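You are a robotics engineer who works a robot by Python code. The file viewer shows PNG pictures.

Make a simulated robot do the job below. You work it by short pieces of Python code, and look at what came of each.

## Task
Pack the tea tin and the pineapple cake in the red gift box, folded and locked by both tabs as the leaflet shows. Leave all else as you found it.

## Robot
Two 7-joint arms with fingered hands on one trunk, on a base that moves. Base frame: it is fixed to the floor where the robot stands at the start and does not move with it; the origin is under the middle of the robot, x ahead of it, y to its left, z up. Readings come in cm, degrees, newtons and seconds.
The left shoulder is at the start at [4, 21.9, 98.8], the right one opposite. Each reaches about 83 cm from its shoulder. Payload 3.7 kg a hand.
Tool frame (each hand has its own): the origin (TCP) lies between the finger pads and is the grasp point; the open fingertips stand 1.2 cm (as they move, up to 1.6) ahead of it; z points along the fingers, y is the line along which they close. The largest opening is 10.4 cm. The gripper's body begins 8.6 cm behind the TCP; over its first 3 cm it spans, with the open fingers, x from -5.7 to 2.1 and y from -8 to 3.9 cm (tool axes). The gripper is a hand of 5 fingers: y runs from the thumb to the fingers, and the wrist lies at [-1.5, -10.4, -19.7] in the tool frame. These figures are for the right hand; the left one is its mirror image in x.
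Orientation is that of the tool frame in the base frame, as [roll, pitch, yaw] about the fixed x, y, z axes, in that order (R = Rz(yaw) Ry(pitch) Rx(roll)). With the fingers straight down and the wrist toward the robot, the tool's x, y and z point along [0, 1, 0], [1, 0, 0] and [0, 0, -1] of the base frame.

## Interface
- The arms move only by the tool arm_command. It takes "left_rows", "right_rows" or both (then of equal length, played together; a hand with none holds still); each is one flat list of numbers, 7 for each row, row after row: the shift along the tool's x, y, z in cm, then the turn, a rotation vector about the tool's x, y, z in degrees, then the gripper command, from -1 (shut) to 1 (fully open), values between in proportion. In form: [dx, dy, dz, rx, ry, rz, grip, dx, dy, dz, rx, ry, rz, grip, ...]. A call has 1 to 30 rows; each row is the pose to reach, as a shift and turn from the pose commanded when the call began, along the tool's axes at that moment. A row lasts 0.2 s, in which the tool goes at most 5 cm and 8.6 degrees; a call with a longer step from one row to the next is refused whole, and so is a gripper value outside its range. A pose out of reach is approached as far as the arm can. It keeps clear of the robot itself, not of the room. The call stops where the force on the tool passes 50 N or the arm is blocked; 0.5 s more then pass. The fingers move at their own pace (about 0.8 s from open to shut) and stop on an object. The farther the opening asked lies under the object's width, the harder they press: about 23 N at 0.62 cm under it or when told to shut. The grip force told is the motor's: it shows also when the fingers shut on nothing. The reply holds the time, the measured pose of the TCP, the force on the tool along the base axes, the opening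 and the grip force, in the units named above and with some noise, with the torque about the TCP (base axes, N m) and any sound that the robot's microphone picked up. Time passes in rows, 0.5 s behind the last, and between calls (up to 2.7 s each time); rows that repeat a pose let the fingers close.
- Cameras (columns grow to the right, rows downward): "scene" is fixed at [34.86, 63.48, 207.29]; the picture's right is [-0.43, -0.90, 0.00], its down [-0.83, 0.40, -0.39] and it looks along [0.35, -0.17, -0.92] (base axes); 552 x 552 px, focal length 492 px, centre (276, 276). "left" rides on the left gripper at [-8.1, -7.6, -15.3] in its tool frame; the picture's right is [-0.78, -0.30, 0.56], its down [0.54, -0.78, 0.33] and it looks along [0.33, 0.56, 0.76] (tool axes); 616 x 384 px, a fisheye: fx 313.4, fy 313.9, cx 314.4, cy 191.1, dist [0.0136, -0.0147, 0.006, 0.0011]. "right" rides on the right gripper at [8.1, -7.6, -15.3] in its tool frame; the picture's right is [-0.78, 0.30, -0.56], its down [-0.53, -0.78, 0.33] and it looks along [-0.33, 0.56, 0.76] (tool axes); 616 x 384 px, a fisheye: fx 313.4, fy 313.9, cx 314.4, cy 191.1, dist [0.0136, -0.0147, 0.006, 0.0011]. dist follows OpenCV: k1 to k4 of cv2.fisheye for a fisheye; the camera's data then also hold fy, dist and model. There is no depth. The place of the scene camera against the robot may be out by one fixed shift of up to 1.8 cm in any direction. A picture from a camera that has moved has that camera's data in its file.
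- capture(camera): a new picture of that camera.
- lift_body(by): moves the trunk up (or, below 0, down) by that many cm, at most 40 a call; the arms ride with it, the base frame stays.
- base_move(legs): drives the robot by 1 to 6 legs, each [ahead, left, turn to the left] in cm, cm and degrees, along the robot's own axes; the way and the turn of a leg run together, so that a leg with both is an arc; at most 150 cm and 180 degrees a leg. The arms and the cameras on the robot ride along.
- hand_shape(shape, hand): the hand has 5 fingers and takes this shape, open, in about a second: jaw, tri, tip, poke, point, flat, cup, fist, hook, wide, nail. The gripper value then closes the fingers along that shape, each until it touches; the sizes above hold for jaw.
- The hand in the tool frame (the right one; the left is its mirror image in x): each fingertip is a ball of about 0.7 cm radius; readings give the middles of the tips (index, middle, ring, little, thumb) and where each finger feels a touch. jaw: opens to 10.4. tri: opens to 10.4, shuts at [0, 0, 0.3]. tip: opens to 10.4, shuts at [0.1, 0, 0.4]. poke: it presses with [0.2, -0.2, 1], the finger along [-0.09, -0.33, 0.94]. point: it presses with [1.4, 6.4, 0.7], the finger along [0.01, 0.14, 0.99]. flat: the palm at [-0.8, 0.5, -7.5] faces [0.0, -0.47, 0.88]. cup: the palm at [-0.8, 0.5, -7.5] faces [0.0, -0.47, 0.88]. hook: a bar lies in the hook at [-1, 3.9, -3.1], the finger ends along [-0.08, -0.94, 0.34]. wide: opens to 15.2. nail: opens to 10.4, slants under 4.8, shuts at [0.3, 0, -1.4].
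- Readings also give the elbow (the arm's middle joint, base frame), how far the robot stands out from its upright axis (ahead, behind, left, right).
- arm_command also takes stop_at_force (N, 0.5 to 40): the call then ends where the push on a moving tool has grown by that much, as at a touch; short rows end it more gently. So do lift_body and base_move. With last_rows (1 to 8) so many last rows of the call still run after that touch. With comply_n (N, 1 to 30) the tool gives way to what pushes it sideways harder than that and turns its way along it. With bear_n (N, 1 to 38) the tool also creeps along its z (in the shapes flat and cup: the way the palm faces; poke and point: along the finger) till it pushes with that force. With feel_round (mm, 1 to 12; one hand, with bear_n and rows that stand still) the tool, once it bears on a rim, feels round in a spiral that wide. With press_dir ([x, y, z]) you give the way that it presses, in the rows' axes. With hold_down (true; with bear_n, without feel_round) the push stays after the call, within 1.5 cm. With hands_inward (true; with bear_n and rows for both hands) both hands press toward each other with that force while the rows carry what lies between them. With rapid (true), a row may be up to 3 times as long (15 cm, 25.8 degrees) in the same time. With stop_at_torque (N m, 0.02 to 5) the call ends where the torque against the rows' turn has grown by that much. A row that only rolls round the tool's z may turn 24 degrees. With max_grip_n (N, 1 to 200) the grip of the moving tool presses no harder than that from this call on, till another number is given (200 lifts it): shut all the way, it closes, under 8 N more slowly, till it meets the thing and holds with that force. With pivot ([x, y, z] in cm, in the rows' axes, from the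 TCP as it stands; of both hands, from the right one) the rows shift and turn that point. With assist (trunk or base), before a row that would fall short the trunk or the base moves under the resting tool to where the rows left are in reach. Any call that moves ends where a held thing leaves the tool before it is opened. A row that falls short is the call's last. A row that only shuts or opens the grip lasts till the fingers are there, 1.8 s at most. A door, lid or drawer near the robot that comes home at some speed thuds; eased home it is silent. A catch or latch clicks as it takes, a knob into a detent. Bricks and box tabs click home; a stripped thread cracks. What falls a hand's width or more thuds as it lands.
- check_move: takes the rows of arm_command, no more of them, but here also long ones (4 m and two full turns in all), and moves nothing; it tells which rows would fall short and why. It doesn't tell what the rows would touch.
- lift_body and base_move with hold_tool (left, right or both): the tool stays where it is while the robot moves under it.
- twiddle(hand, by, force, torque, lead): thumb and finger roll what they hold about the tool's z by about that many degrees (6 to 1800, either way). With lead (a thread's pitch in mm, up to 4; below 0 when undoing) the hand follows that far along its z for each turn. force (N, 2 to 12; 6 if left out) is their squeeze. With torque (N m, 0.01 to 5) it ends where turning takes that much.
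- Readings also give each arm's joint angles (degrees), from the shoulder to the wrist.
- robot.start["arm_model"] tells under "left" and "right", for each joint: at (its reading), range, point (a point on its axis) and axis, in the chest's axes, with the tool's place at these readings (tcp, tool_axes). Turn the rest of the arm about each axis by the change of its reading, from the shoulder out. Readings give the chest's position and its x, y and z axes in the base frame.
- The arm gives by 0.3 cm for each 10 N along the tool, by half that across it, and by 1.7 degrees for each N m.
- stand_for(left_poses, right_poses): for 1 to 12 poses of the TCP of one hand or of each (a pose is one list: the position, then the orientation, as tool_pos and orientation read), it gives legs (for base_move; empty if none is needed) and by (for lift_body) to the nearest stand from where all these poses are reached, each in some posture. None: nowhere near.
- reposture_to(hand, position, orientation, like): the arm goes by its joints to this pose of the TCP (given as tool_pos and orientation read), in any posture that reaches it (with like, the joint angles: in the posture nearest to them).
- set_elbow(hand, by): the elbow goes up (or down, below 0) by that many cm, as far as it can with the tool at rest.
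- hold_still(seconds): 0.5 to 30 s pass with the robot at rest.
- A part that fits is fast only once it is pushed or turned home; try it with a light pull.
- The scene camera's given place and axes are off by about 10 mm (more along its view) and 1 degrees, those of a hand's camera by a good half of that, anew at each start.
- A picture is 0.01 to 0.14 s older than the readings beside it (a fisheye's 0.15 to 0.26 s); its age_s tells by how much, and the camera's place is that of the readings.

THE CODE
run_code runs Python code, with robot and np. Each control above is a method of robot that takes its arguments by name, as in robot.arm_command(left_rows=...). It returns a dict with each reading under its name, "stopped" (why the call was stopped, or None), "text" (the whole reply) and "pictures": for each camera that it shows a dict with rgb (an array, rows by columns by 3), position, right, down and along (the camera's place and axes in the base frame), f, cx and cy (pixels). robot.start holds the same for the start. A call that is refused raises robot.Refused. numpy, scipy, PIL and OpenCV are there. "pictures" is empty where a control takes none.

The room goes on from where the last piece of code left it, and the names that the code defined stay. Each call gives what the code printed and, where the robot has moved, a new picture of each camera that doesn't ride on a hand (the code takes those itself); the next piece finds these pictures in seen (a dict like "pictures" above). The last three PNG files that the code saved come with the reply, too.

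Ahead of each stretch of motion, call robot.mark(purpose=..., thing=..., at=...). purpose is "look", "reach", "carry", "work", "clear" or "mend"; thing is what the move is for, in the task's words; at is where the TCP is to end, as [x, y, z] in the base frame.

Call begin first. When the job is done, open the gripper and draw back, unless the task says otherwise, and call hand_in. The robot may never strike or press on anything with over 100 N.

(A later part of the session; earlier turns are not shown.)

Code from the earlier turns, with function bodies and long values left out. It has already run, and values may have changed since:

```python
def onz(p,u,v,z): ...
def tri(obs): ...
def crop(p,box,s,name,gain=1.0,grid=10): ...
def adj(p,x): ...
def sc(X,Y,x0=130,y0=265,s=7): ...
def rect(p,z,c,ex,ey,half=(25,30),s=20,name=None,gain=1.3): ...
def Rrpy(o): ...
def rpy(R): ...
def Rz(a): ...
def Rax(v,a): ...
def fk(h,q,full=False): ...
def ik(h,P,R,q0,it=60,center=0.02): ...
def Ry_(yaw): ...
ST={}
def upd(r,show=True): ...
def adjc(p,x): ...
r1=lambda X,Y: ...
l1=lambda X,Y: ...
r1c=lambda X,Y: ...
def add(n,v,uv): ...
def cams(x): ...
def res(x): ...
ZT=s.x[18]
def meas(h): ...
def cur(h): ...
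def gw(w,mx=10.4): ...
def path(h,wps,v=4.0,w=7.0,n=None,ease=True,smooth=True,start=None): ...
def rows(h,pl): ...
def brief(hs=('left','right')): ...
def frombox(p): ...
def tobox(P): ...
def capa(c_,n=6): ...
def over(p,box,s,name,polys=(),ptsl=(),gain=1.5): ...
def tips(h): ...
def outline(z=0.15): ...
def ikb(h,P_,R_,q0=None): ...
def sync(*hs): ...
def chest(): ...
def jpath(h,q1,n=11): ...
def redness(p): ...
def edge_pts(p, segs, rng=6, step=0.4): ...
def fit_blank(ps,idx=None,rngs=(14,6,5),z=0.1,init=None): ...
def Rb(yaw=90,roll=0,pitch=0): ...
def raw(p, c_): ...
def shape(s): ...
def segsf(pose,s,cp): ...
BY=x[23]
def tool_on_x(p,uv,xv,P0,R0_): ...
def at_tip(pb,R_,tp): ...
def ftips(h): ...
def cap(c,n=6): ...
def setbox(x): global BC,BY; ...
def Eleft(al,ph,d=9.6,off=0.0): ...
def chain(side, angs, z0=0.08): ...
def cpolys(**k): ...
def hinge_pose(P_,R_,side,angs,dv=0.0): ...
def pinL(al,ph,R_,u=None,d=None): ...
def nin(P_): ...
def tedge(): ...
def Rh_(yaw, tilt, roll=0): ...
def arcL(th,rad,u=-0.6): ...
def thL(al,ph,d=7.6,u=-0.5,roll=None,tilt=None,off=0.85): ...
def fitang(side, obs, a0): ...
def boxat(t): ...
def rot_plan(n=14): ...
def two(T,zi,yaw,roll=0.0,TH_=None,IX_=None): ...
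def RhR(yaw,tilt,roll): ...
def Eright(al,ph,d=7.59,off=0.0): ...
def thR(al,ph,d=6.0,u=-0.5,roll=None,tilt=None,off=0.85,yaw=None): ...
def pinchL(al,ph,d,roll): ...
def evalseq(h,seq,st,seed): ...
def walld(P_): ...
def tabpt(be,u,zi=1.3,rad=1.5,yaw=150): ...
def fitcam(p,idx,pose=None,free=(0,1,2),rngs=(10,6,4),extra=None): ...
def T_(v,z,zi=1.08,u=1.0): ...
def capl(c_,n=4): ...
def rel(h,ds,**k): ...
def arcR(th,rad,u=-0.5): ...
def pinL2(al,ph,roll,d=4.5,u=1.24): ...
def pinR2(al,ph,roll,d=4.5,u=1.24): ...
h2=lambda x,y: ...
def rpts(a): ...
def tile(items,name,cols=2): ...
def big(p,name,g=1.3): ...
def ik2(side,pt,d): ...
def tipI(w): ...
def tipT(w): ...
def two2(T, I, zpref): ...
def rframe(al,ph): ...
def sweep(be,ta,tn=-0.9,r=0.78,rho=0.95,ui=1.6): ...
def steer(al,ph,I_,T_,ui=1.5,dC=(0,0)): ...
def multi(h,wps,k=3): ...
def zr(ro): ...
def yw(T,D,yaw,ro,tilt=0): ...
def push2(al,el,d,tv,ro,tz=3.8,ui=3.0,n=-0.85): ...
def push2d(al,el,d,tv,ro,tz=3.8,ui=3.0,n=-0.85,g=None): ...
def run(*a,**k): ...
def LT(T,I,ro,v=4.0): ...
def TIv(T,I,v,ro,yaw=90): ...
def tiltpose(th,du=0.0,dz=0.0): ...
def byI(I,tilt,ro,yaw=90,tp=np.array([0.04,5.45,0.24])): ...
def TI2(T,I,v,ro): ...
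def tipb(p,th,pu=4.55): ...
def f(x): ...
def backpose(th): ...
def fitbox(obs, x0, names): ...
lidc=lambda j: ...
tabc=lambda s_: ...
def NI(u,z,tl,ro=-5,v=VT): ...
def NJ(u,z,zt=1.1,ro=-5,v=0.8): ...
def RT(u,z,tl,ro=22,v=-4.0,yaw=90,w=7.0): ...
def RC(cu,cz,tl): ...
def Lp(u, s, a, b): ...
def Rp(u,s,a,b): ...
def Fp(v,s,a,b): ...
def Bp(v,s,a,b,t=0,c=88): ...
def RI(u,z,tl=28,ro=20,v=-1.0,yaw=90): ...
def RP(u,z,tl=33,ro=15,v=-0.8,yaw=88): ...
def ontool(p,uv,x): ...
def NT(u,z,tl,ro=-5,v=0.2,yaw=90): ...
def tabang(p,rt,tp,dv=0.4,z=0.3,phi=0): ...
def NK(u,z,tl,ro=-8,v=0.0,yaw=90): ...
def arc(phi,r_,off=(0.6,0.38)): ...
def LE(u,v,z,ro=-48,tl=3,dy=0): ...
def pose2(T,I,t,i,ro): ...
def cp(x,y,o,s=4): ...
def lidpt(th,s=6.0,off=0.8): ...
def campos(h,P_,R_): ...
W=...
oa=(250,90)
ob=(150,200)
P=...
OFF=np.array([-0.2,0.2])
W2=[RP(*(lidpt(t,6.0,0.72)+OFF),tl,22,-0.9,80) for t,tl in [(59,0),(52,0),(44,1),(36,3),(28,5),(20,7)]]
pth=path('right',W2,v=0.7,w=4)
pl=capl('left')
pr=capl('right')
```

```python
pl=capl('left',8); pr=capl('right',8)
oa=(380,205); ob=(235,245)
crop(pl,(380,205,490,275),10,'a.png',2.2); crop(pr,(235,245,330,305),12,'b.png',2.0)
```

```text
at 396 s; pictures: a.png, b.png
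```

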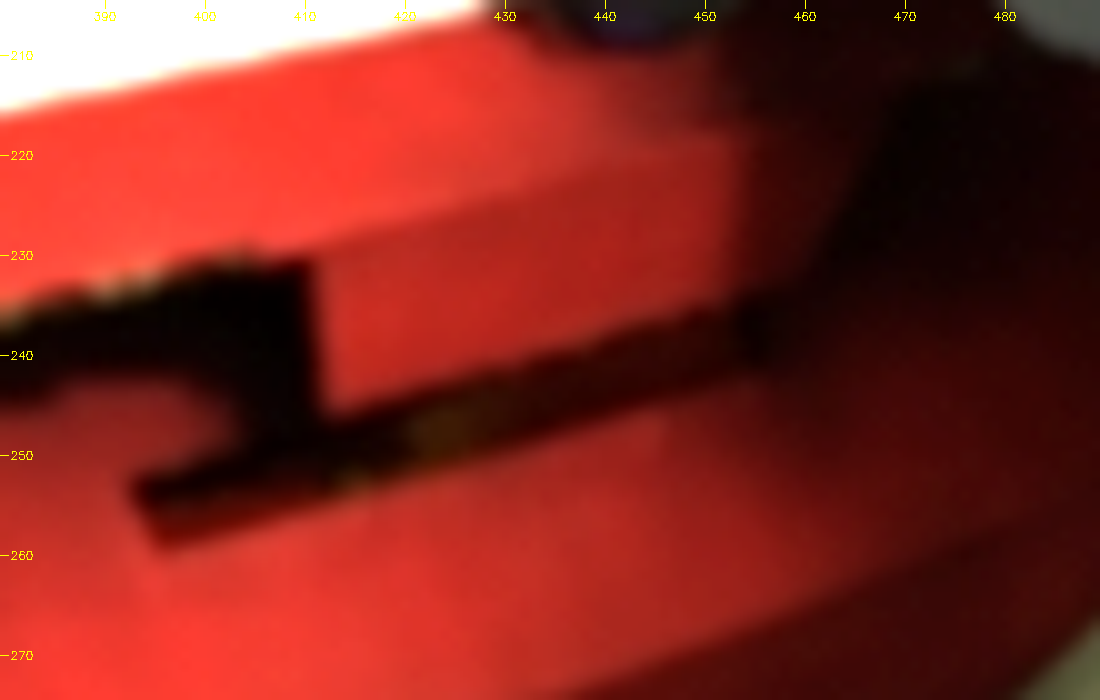

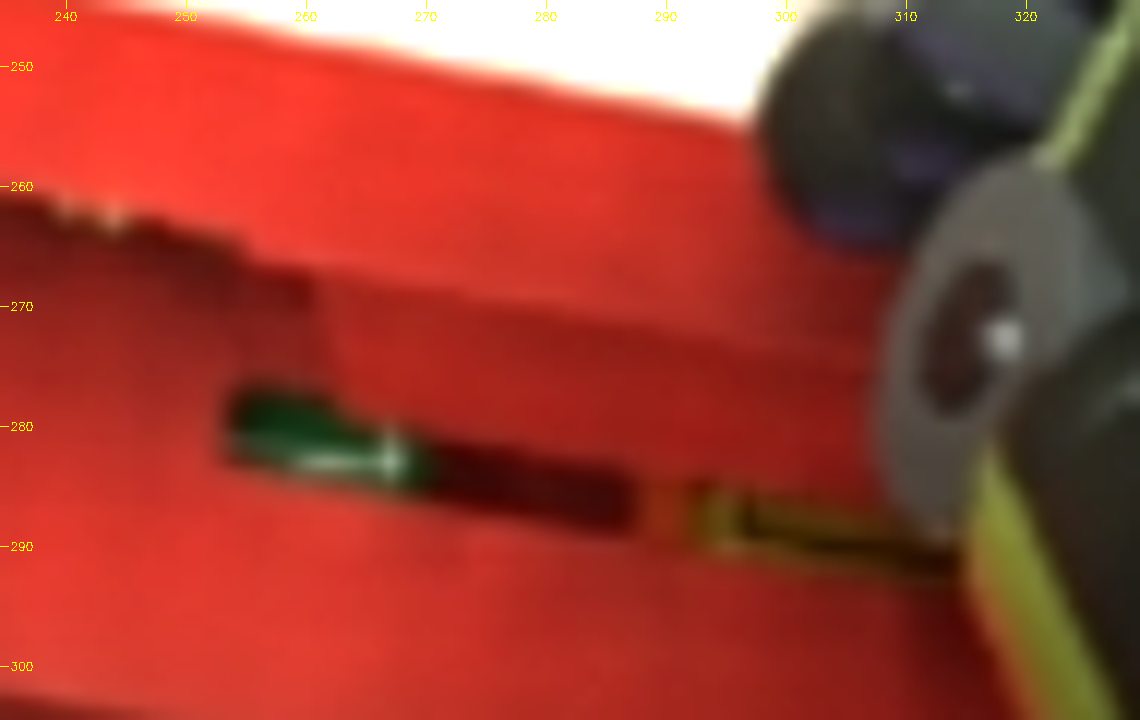

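```python
P={'slotA_far':((127,484),(228,388)),'slotA_near':((165,552),(218,462)),'tabL':((324,420),(342,412)),'tabroot':((307,250),(310,270))}
for k,(a,b) in P.items():
    X,e=tri([(pl,*cp(*a,oa,10)),(pr,*cp(*b,ob,12))]); print(k,tobox(X),e)
print(tobox(pl['position']),tobox(pr['position']))
```

```text
slotA_far [-2.59  2.18  5.36] [0.06, 0.06]
slotA_near [-3.04  2.16  5.36] [0.07, 0.07]
tabL [-2.97  1.58  6.43] [0.09, 0.09]
tabroot [-2.53  1.92  7.44] [0.05, 0.05]
[-8.77 11.16 19.13] [-9.11  2.62 25.81]
at 396 s; pictures: none, as the robot has not moved
```

```python
P0,R0=cur('left')
robot.mark(purpose='work',thing='front wall of the gift box',at=list(map(float,P0)))
r=run(left=[(P0,R0,gw(9.9,15.2))]*2)
brief(['right']); ftips('left'); ftips('right')
pl=capl('left',8); pr=capl('right',8)
crop(pl,(380,205,490,275),10,'a.png',2.2); crop(pr,(235,245,330,305),12,'b.png',2.0)
```

```text
t 396.7 stopped None {}
left pos [67.73 66.89 85.35] box [0.03 6.4  3.45] rpy [174.9, 46.1, 80.9] F [0.0, 0.4, 3.8] w 9.87 gf 0.0 q [ 54.  76. -51. 128.  52. -48.  98.] el [ 50. 111.  93.]
    left_mean force [-0.77, 0.08, 3.14]
    left_touch [[-0.57, 4.83, -1.55], None, None, None, [-0.12, -4.35, -1.85]]
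right pos [65.81 59.41 90.02] box [-1.18 -1.22  8.12] rpy [177.2, -21.4, 73.8] F [-0.7, 0.0, 0.8] w 0.0 gf 0.0 q [ 102.    8.  -86.   89. -112.   66.  -97.] el [ 34.  32. 104.]
    right_mean force [0.26, 0.17, 0.96]
    right_touch [[-0.31, 0.27, 0.95], None, None, None, None]
left index [6.12 5.77 4.23] thumb [-5.62  6.33  2.92] tool [-0.73, 6.13, 0.18] [0.08, -5.67, 0.18]
  touch [array([4.76, 7.13, 5.23]), None, None, None, array([-4.4 ,  7.66,  4.55])]
right index [-1.13 -0.89  7.9 ] thumb [-1.81 -2.06 12.12] tool [0.23, -0.03, 0.33] [0.58, -0.26, -4.08]
  touch [array([-0.86, -1.23,  7.14]), None, None, None, None]
at 397 s; pictures: scene, a.png, b.png
```

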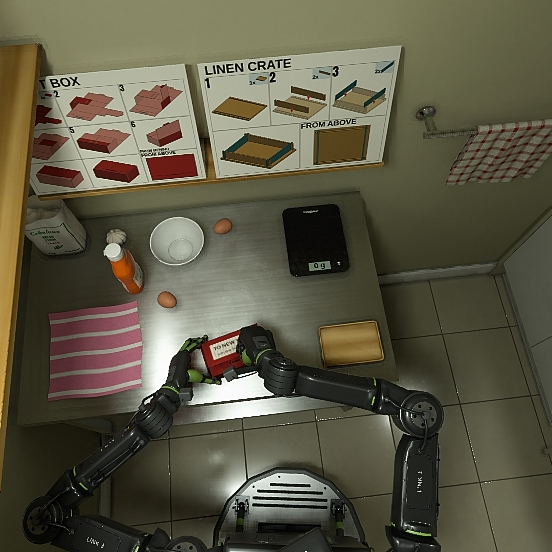

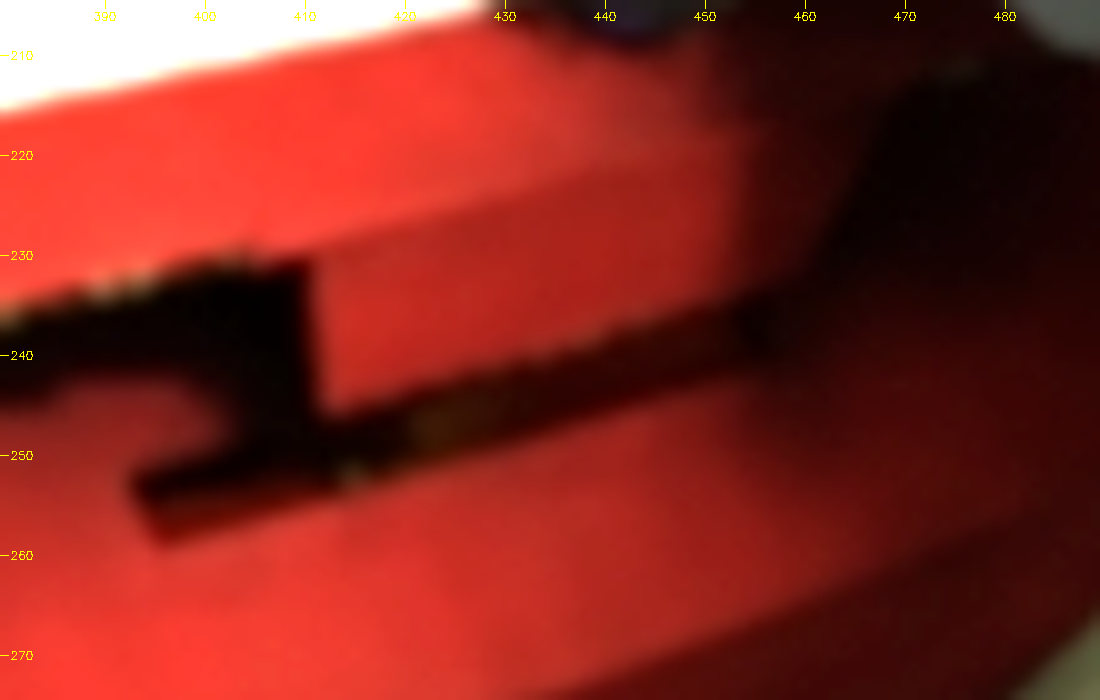

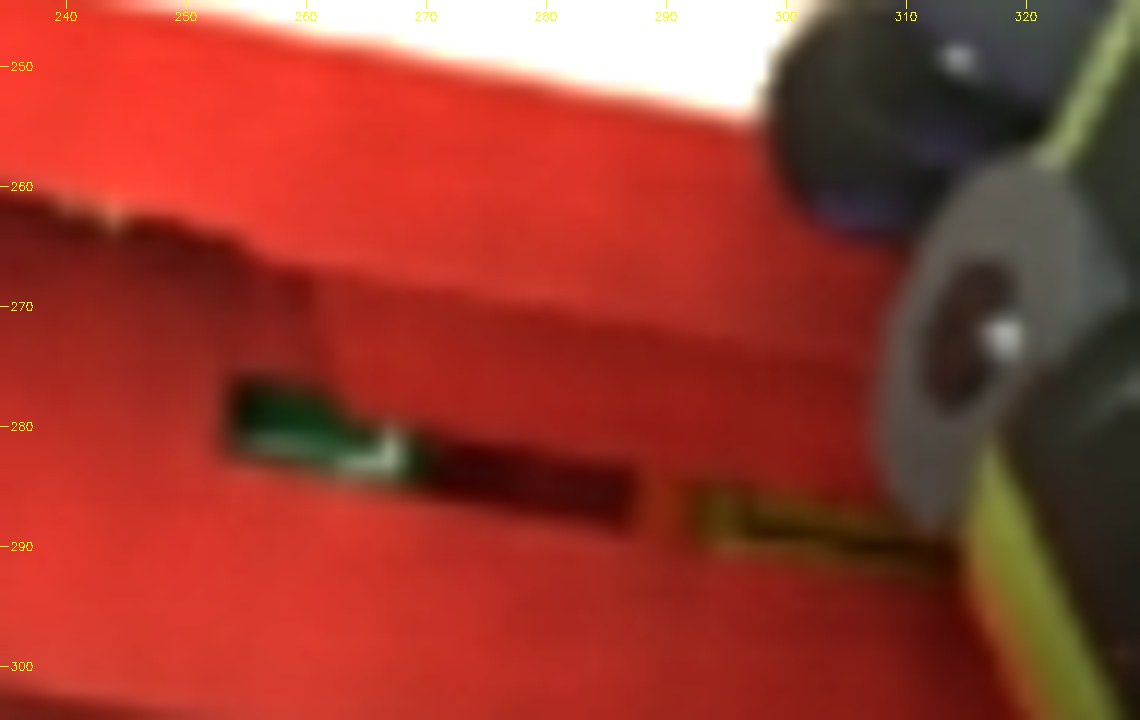

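```python
r=run(left=[(P0,R0,gw(10.24,15.2))]*2)
brief(['right']); ftips('left'); ftips('right')
pl=capl('left',8); pr=capl('right',8)
crop(pl,(380,205,490,275),10,'a.png',2.2); crop(pr,(235,245,330,305),12,'b.png',2.0)
```

```text
t 398.4 stopped None {}
left pos [67.69 66.76 85.4 ] box [0.   6.27 3.5 ] rpy [175.2, 46.1, 81.4] F [-0.6, 0.9, 0.9] w 9.51 gf 0.0 q [ 54.  76. -51. 128.  52. -48.  98.] el [ 50. 111.  93.]
    left_mean force [0.66, 0.05, 1.49]
    left_touch [[-0.57, 4.58, -1.76], None, None, None, [-0.04, -4.53, -2.02]]
right pos [65.83 59.39 90.01] box [-1.16 -1.24  8.11] rpy [177.2, -21.4, 73.8] F [0.5, -0.7, 0.0] w 0.0 gf 0.1 q [ 102.    8.  -86.   89. -112.   66.  -97.] el [ 34.  32. 104.]
    right_mean force [0.22, -0.09, 0.96]
    right_touch [[-0.2, 0.2, 0.81], None, None, None, None]
left index [5.96 5.75 4.14] thumb [-5.42  6.14  3.08] tool [-0.59, 5.98, 0.19] [0.0, -5.44, 0.15]
  touch [array([4.47, 7.17, 5.39]), None, None, None, array([-4.61,  7.68,  4.66])]
right index [-0.99 -0.97  7.96] thumb [-1.79 -2.08 12.11] tool [0.22, 0.1, 0.25] [0.58, -0.26, -4.08]
  touch [array([-0.9 , -1.18,  7.29]), None, None, None, None]
at 406 s; pictures: scene, a.png, b.png
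```

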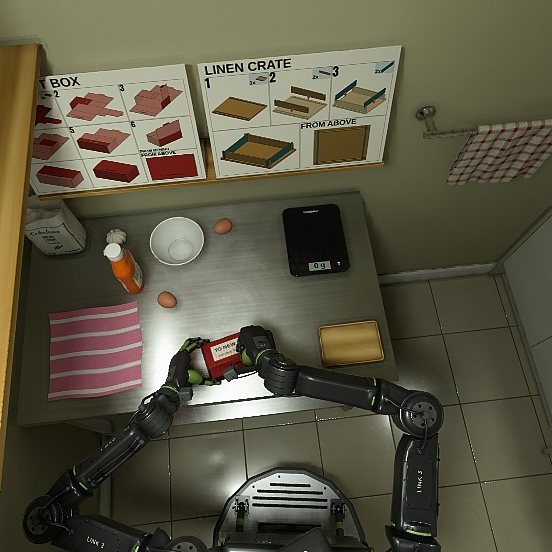

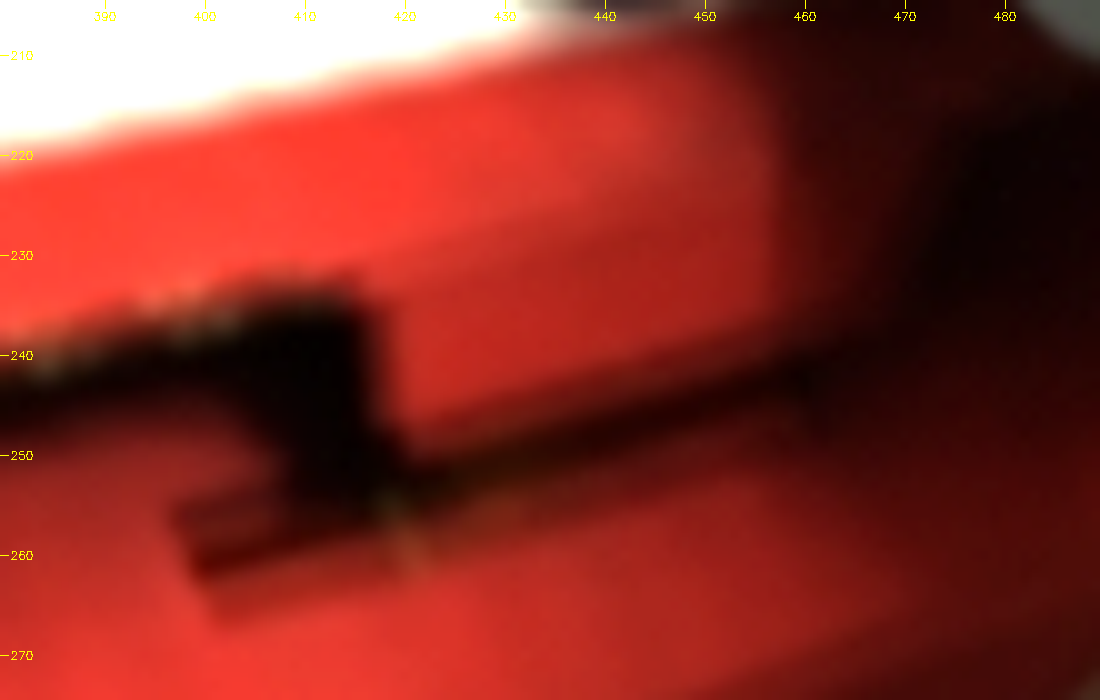

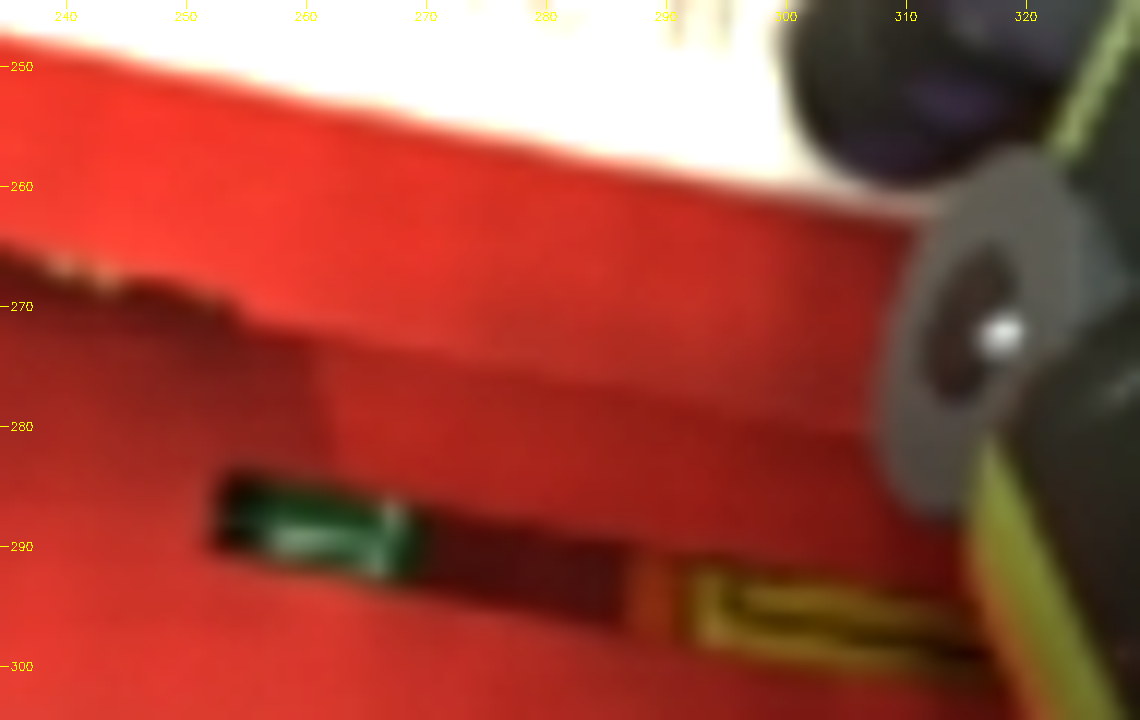

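```python
pl=capl('left',8); pr=capl('right',8)
crop(pl,(380,205,490,275),10,'a.png',2.2); crop(pr,(235,245,330,305),12,'b.png',2.0); big(pl,'c.png')
```

```text
at 416 s; pictures: a.png, b.png, c.png
```

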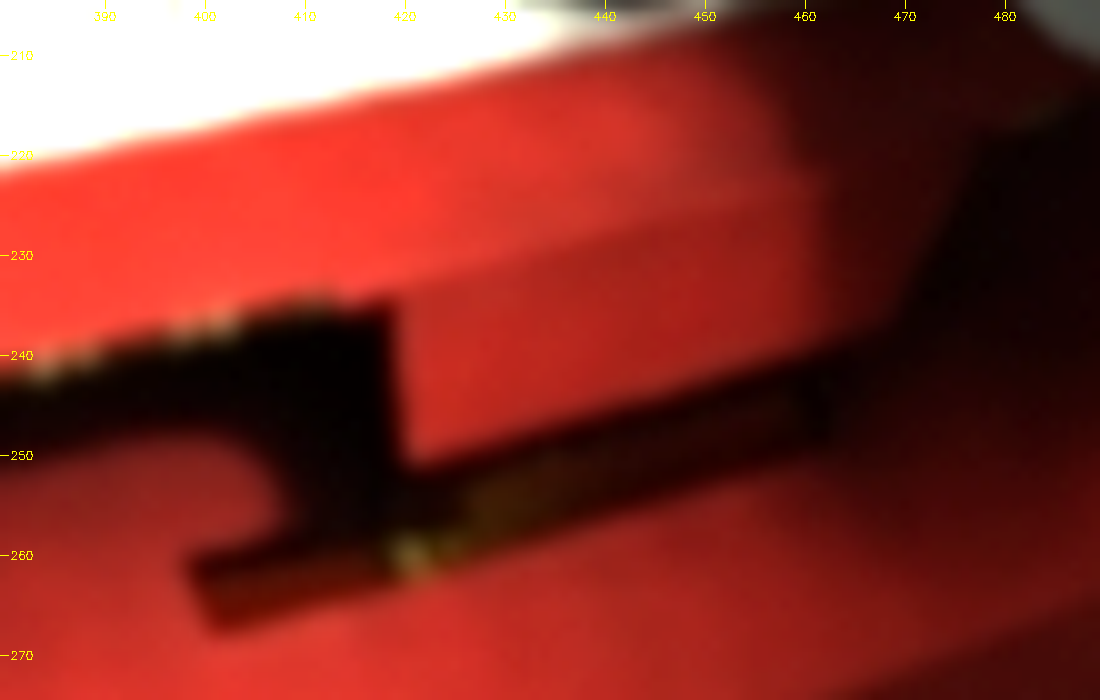

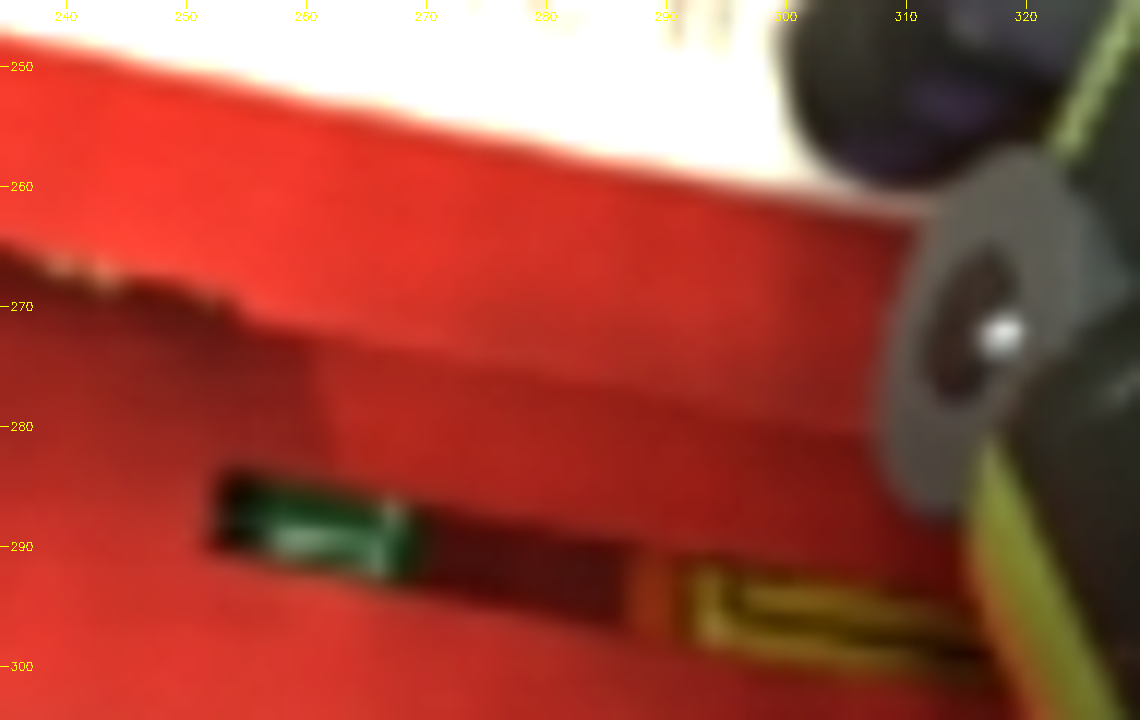

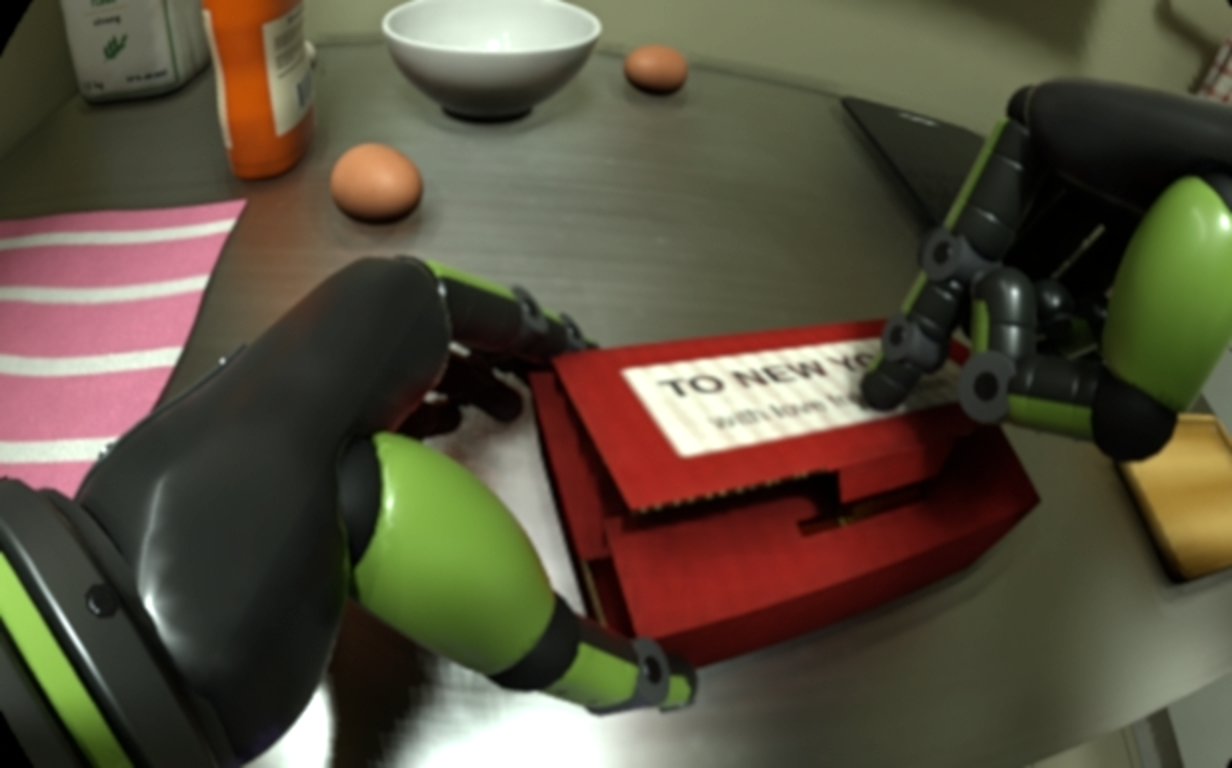

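```python
P={'slotA_far':((181,553),(220,470)),'slotA_near':((216,640),(207,548)),'tabL':((408,473),(340,478)),'tabroot':((392,292),(307,340))}
for k,(a,b) in P.items():
    X,e=tri([(pl,*cp(*a,oa,10)),(pr,*cp(*b,ob,12))]); print(k,tobox(X),e)
print('ridgeR',tobox(onz(pl,*h2(1040,497),ZT+5.12)),'lidL',tobox(onz(pl,*h2(632,514),ZT+7.4)),'hingeL',tobox(onz(pl,*h2(553,357),ZT+5.4)))
big(pr,'b.png')
```

```text
slotA_far [-3.16  2.14  5.5 ] [0.09, 0.09]
slotA_near [-3.63  2.13  5.42] [0.12, 0.12]
tabL [-3.55  1.54  6.84] [0.16, 0.16]
tabroot [-3.1   1.88  7.85] [0.08, 0.08]
ridgeR [-5.11 -7.96  5.12] lidL [-2.94  7.07  7.4 ] hingeL [3.7  7.08 5.4 ]
at 416 s; pictures: b.png
```

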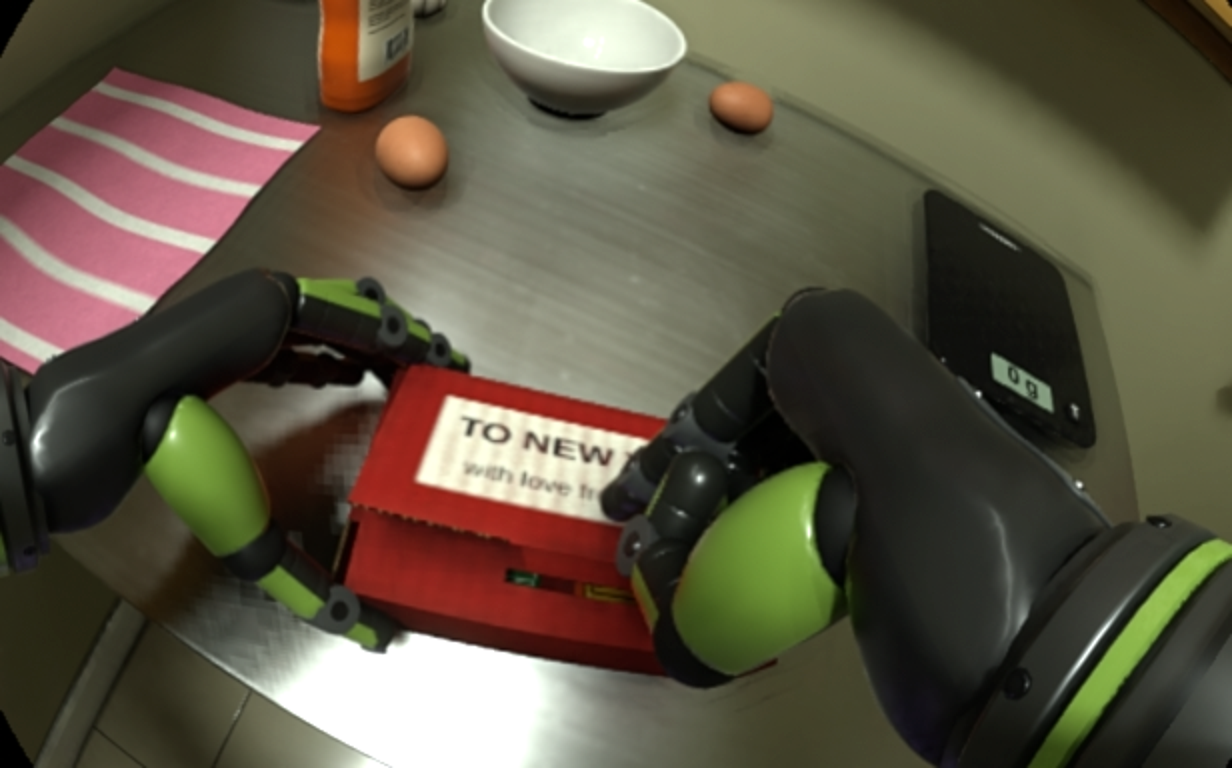

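```python
r=robot.hold_still(seconds=0.5); upd(r,False); print(r['clock']); brief(); ftips('left'); ftips('right'); print(ST['left_fingertips'])
pl=capl('left',2); pr=capl('right',2)
crop(pl,(380,205,490,275),10,'a.png',2.2); crop(pr,(235,245,330,305),12,'b.png',2.0)
```

```text
418.1
left pos [67.69 66.76 85.42] box [0.   6.27 3.52] rpy [175.4, 46.1, 81.4] F [-0.3, -0.9, 2.8] w 9.15 gf 0.0 q [ 54.  76. -51. 128.  52. -49.  97.] el [ 50. 111.  93.]
    left_mean force [-0.03, -0.31, 2.7]
    left_touch [[-0.61, 4.25, -1.57], None, None, None, [0.1, -4.7, -2.04]]
right pos [65.83 59.39 90.01] box [-1.16 -1.24  8.11] rpy [177.2, -21.4, 73.8] F [1.1, 0.6, -0.1] w 0.0 gf 0.0 q [ 102.    8.  -86.   89. -112.   66.  -97.] el [ 34.  32. 104.]
    right_mean force [0.27, 0.21, 0.53]
    right_touch [[-0.2, 0.28, 0.89], None, None, None, None]
left index [4.98 5.44 3.94] thumb [-5.87  6.31  3.04] tool [-0.68, 4.99, 0.51] [0.14, -5.89, 0.07]
  touch [array([4.16, 6.99, 5.28]), None, None, None, array([-4.77,  7.8 ,  4.6 ])]
right index [-0.86 -0.98  7.84] thumb [-1.79 -2.08 12.11] tool [0.19, 0.23, 0.38] [0.58, -0.26, -4.08]
  touch [array([-0.82, -1.17,  7.22]), None, None, None, None]
[[-0.68, 4.99, 0.51], [1.09, 5.46, 0.48], [2.75, 5.2, -0.03], [4.27, 5.01, -1.64], [0.14, -5.89, 0.07]]
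at 421 s; pictures: scene, a.png, b.png
```

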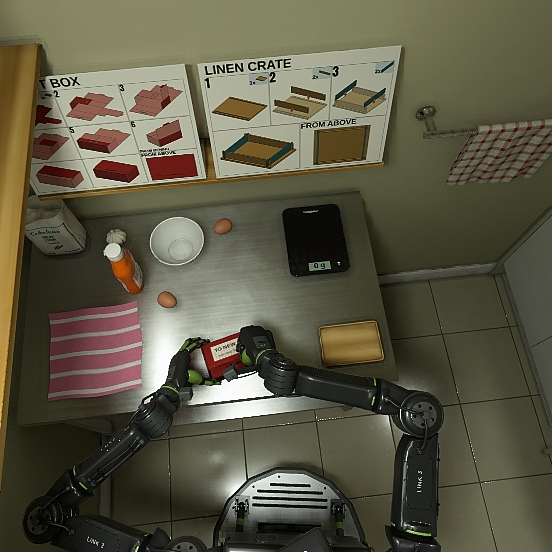

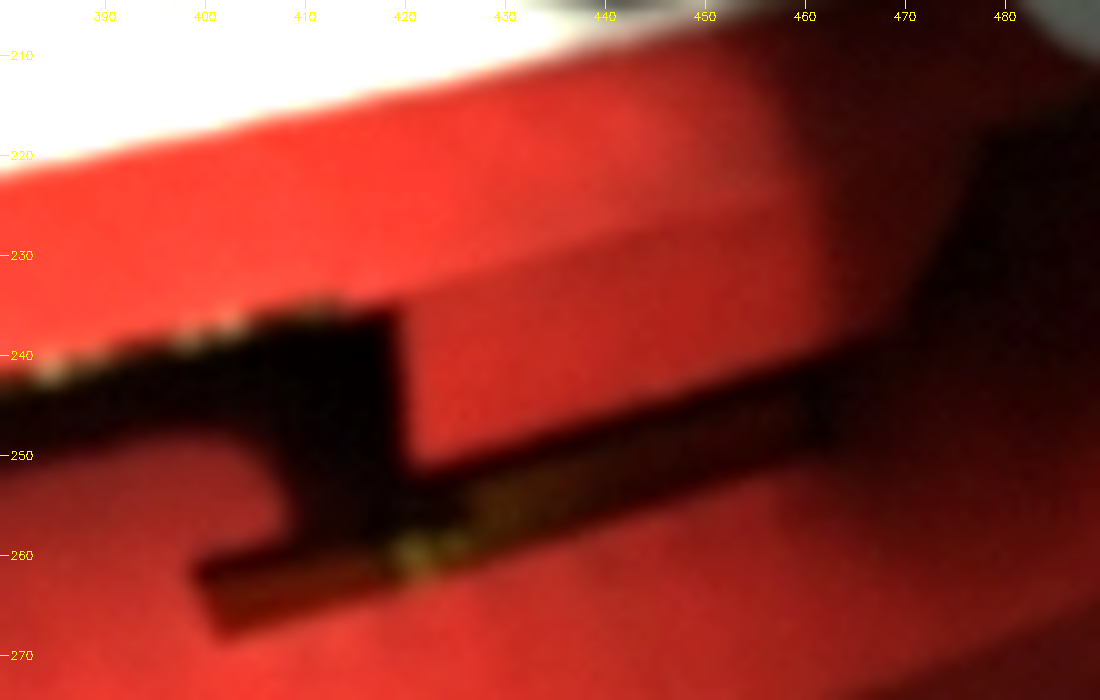

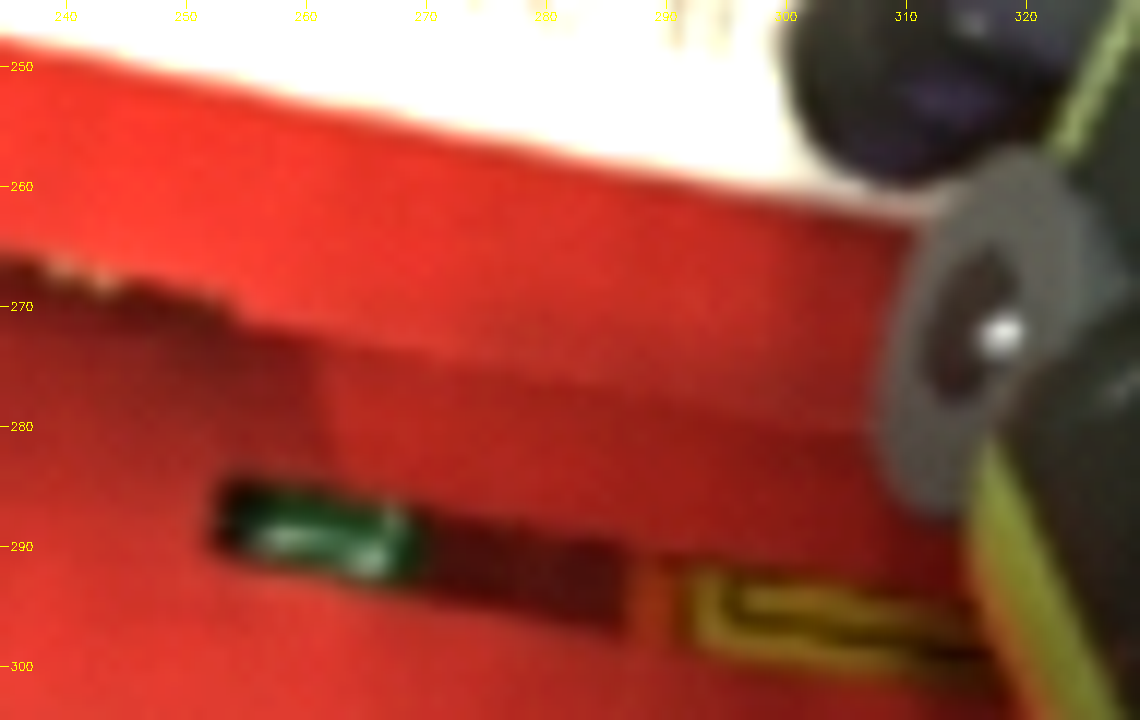

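```python
P0,R0=cur('right'); Pn=P0+Rz(BY)@np.array([-0.3,0,-0.62])
robot.mark(purpose='work',thing='lid of the gift box',at=list(map(float,Pn)))
r=run(right=path('right',[(Pn,R0,-1.0)],n=3,ease=False))
brief(['left']); ftips('left'); ftips('right')
pl=capl('left',3); pr=capl('right',3)
oa=(380,215); ob=(235,245)
crop(pl,(380,215,490,285),10,'a.png',2.2); crop(pr,(235,245,330,305),12,'b.png',2.0)
```

```text
t 422.3 stopped None {}
right pos [65.72 59.33 89.5 ] box [-1.26 -1.31  7.6 ] rpy [177.1, -21.4, 73.8] F [0.9, -0.6, 1.1] w 0.0 gf 0.0 q [ 101.    9.  -86.   90. -113.   65.  -96.] el [ 33.  32. 104.]
    right_touch [[-0.35, 0.5, 0.94], None, None, None, None]
left pos [67.69 66.76 85.42] box [0.   6.27 3.52] rpy [175.4, 46.1, 81.5] F [-0.1, 0.0, 1.7] w 9.11 gf 0.0 q [ 54.  76. -51. 128.  52. -49.  97.] el [ 50. 111.  93.]
    left_touch [[-0.59, 4.32, -1.57], None, None, None, [0.19, -4.82, -2.05]]
left index [4.89 5.5  3.91] thumb [-5.87  6.3   3.04] tool [-0.63, 4.9, 0.49] [0.14, -5.89, 0.07]
  touch [array([4.23, 7.01, 5.27]), None, None, None, array([-4.89,  7.86,  4.53])]
right index [-0.97 -1.11  7.35] thumb [-1.9  -2.15 11.59] tool [0.14, 0.23, 0.34] [0.58, -0.26, -4.08]
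  touch [array([-0.72, -1.41,  6.62]), None, None, None, None]
at 426 s; pictures: scene, a.png, b.png
```

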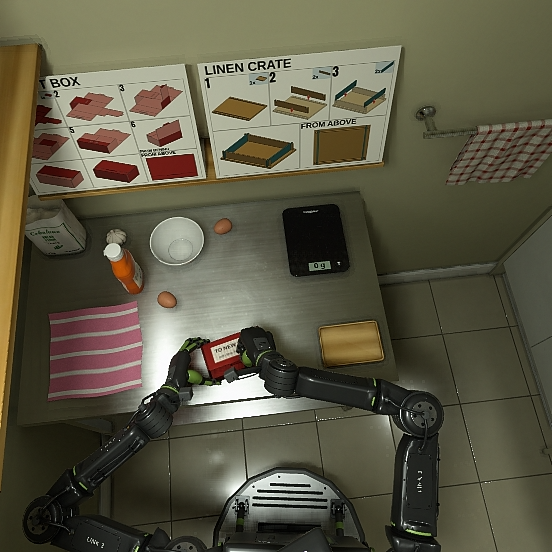

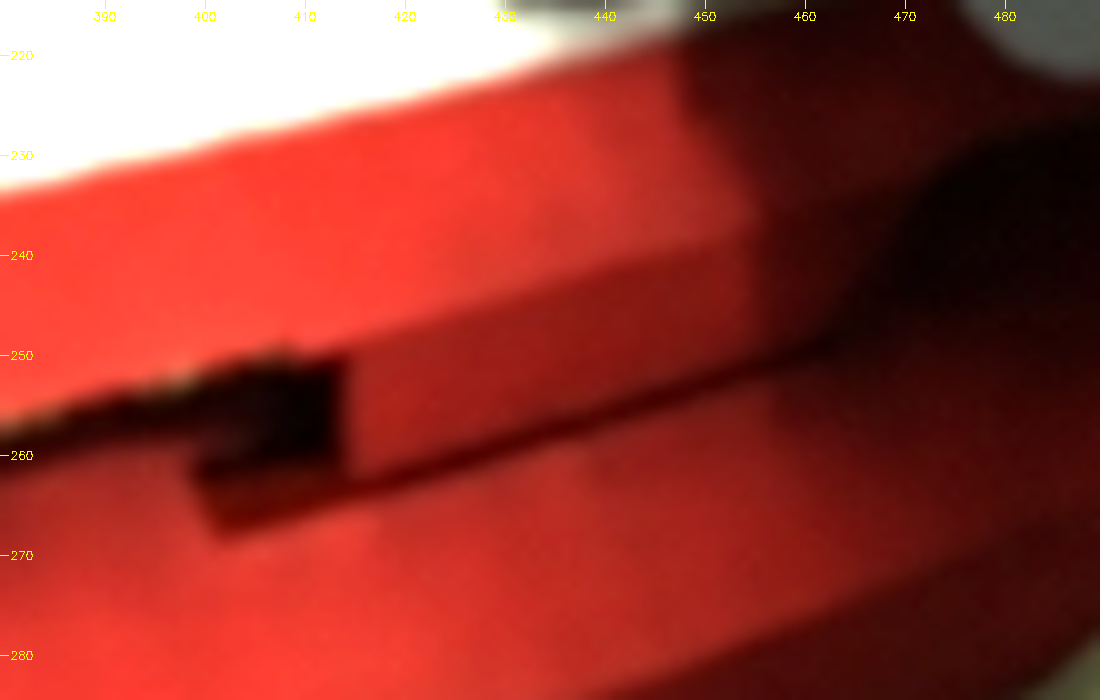

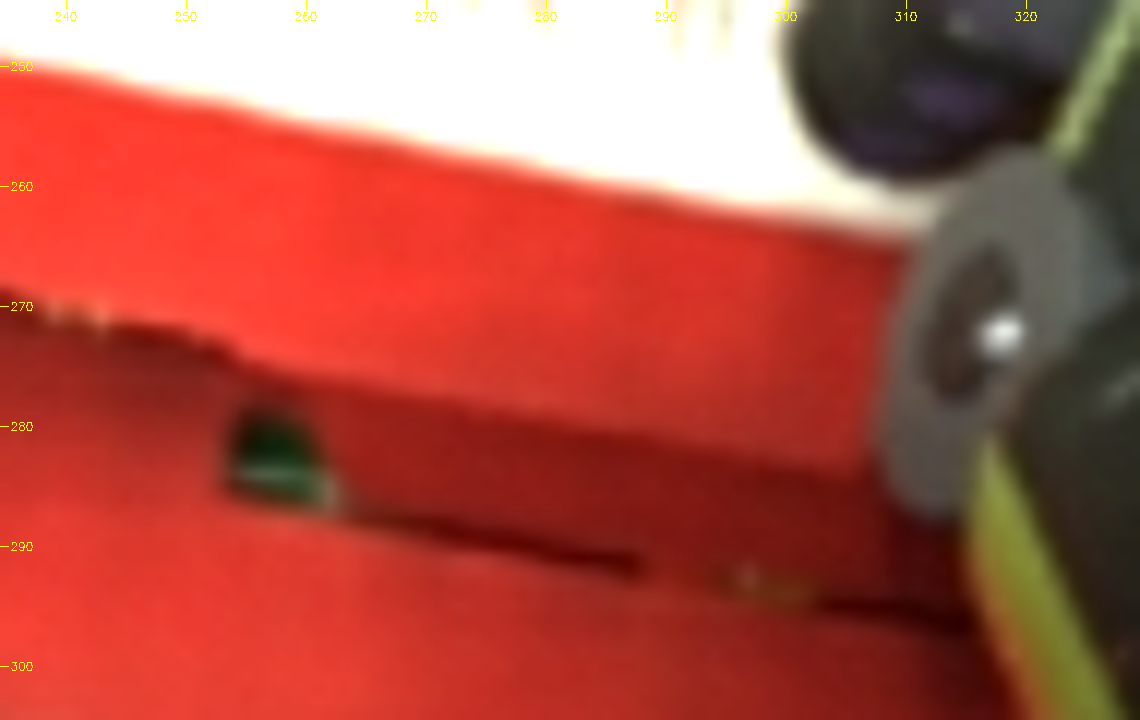

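```python
P={'slotA_far':((185,455),(232,405)),'slotA_near':((220,545),(222,490)),'tabL':((351,480),(340,503)),'tabroot':((346,347),(303,378))}
for k,(a,b) in P.items():
    X,e=tri([(pl,*cp(*a,oa,10)),(pr,*cp(*b,ob,12))]); print(k,tobox(X),e)
big(pl,'a.png'); big(pr,'b.png')
```

```text
slotA_far [-3.05  2.2   5.36] [0.04, 0.04]
slotA_near [-3.52  2.17  5.22] [0.07, 0.07]
tabL [-3.59  1.55  5.71] [0.05, 0.05]
tabroot [-3.25  1.9   6.69] [0.04, 0.04]
at 426 s; pictures: a.png, b.png
```

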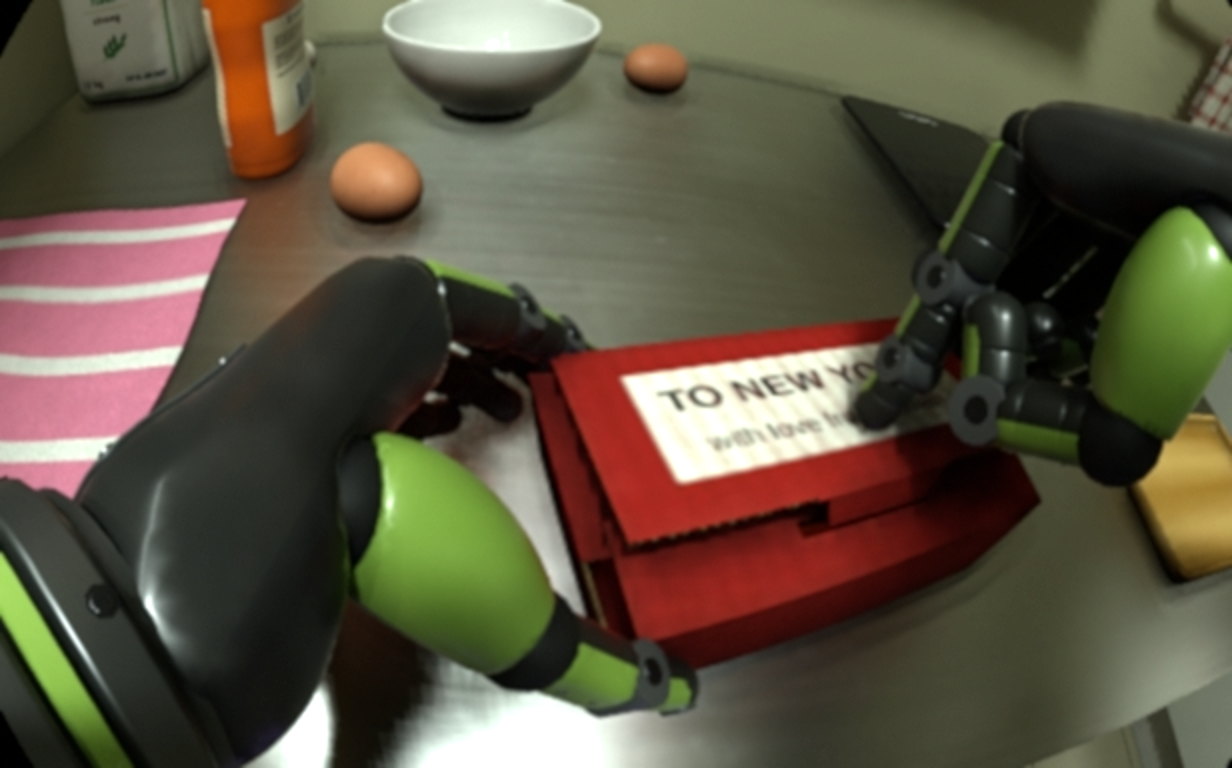

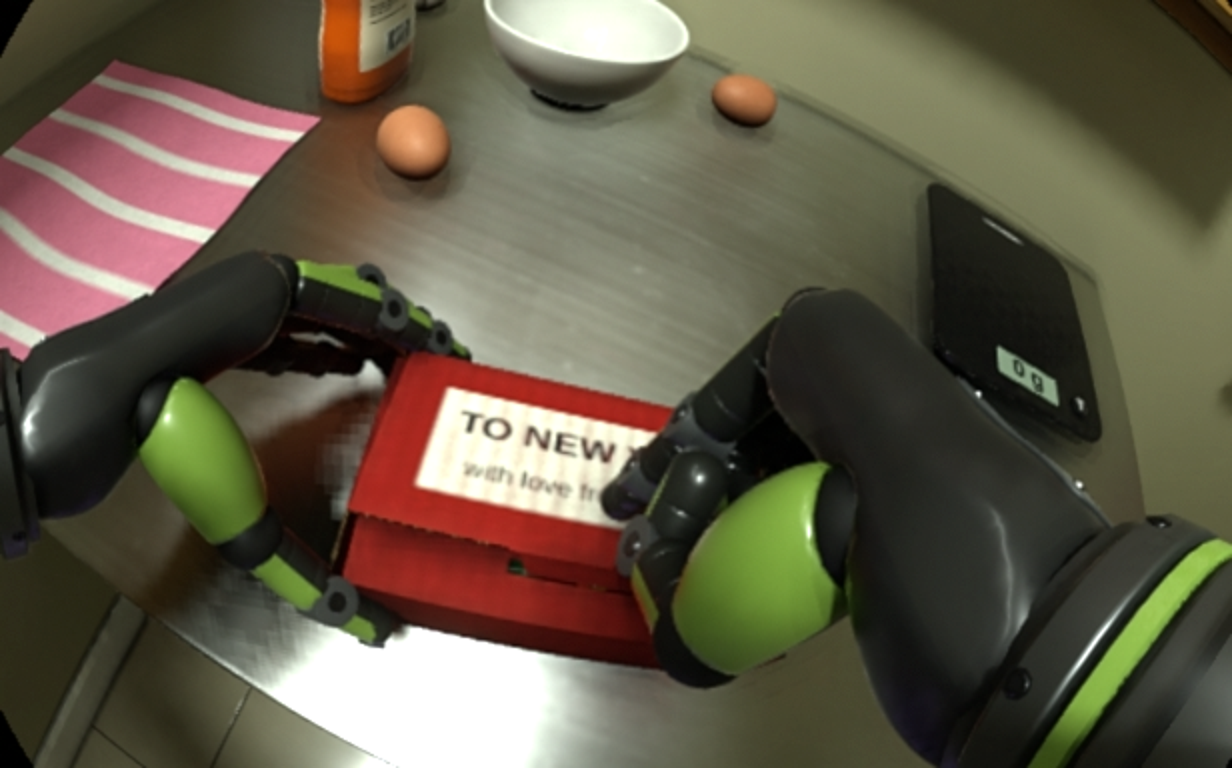

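```python
P0,R0=cur('left')
robot.mark(purpose='work',thing='front wall of the gift box',at=list(map(float,P0)))
r=run(left=[(P0,R0,gw(10.75,15.2))]*2)
brief(['right']); ftips('left'); ftips('right'); print(ST['left_fingertips'])
pl=capl('left',2); pr=capl('right',2); pl=capl('left',2)
crop(pl,(380,215,490,285),10,'a.png',2.2); crop(pr,(235,245,330,305),12,'b.png',2.0); big(pr,'c.png')
```

```text
t 427.4 stopped None {}
left pos [67.69 66.73 85.44] box [0.   6.24 3.54] rpy [175.1, 46.1, 81.0] F [-0.5, 1.7, 3.3] w 10.59 gf 0.1 q [ 54.  76. -51. 128.  53. -48.  97.] el [ 50. 111.  93.]
    left_mean force [-0.09, 0.37, 2.56]
    left_touch [[-0.58, 4.27, -1.62], None, None, None, [0.04, -5.14, -0.02]]
right pos [65.7  59.35 89.5 ] box [-1.28 -1.29  7.6 ] rpy [177.1, -21.4, 73.8] F [0.3, -0.2, 0.4] w 0.0 gf 0.0 q [ 101.    9.  -86.   90. -113.   65.  -96.] el [ 33.  32. 104.]
    right_mean force [0.02, 0.07, 0.76]
    right_touch [[-0.4, 0.59, 1.0], None, None, None, None]
left index [5.73 5.55 4.13] thumb [-5.72  6.24  3.08] tool [-0.65, 5.75, 0.32] [0.08, -5.74, 0.09]
  touch [array([4.18, 7.  , 5.33]), None, None, None, array([-5.13,  6.29,  3.22])]
right index [-0.95 -1.11  7.36] thumb [-1.92 -2.13 11.59] tool [0.14, 0.28, 0.33] [0.58, -0.26, -4.08]
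  touch [array([-0.66, -1.43,  6.55]), None, None, None, None]
[[-0.65, 5.75, 0.32], [1.05, 5.72, 0.47], [2.78, 5.42, -0.04], [4.28, 5.13, -1.63], [0.08, -5.74, 0.09]]
at 427 s; pictures: scene, a.png, b.png, c.png
```

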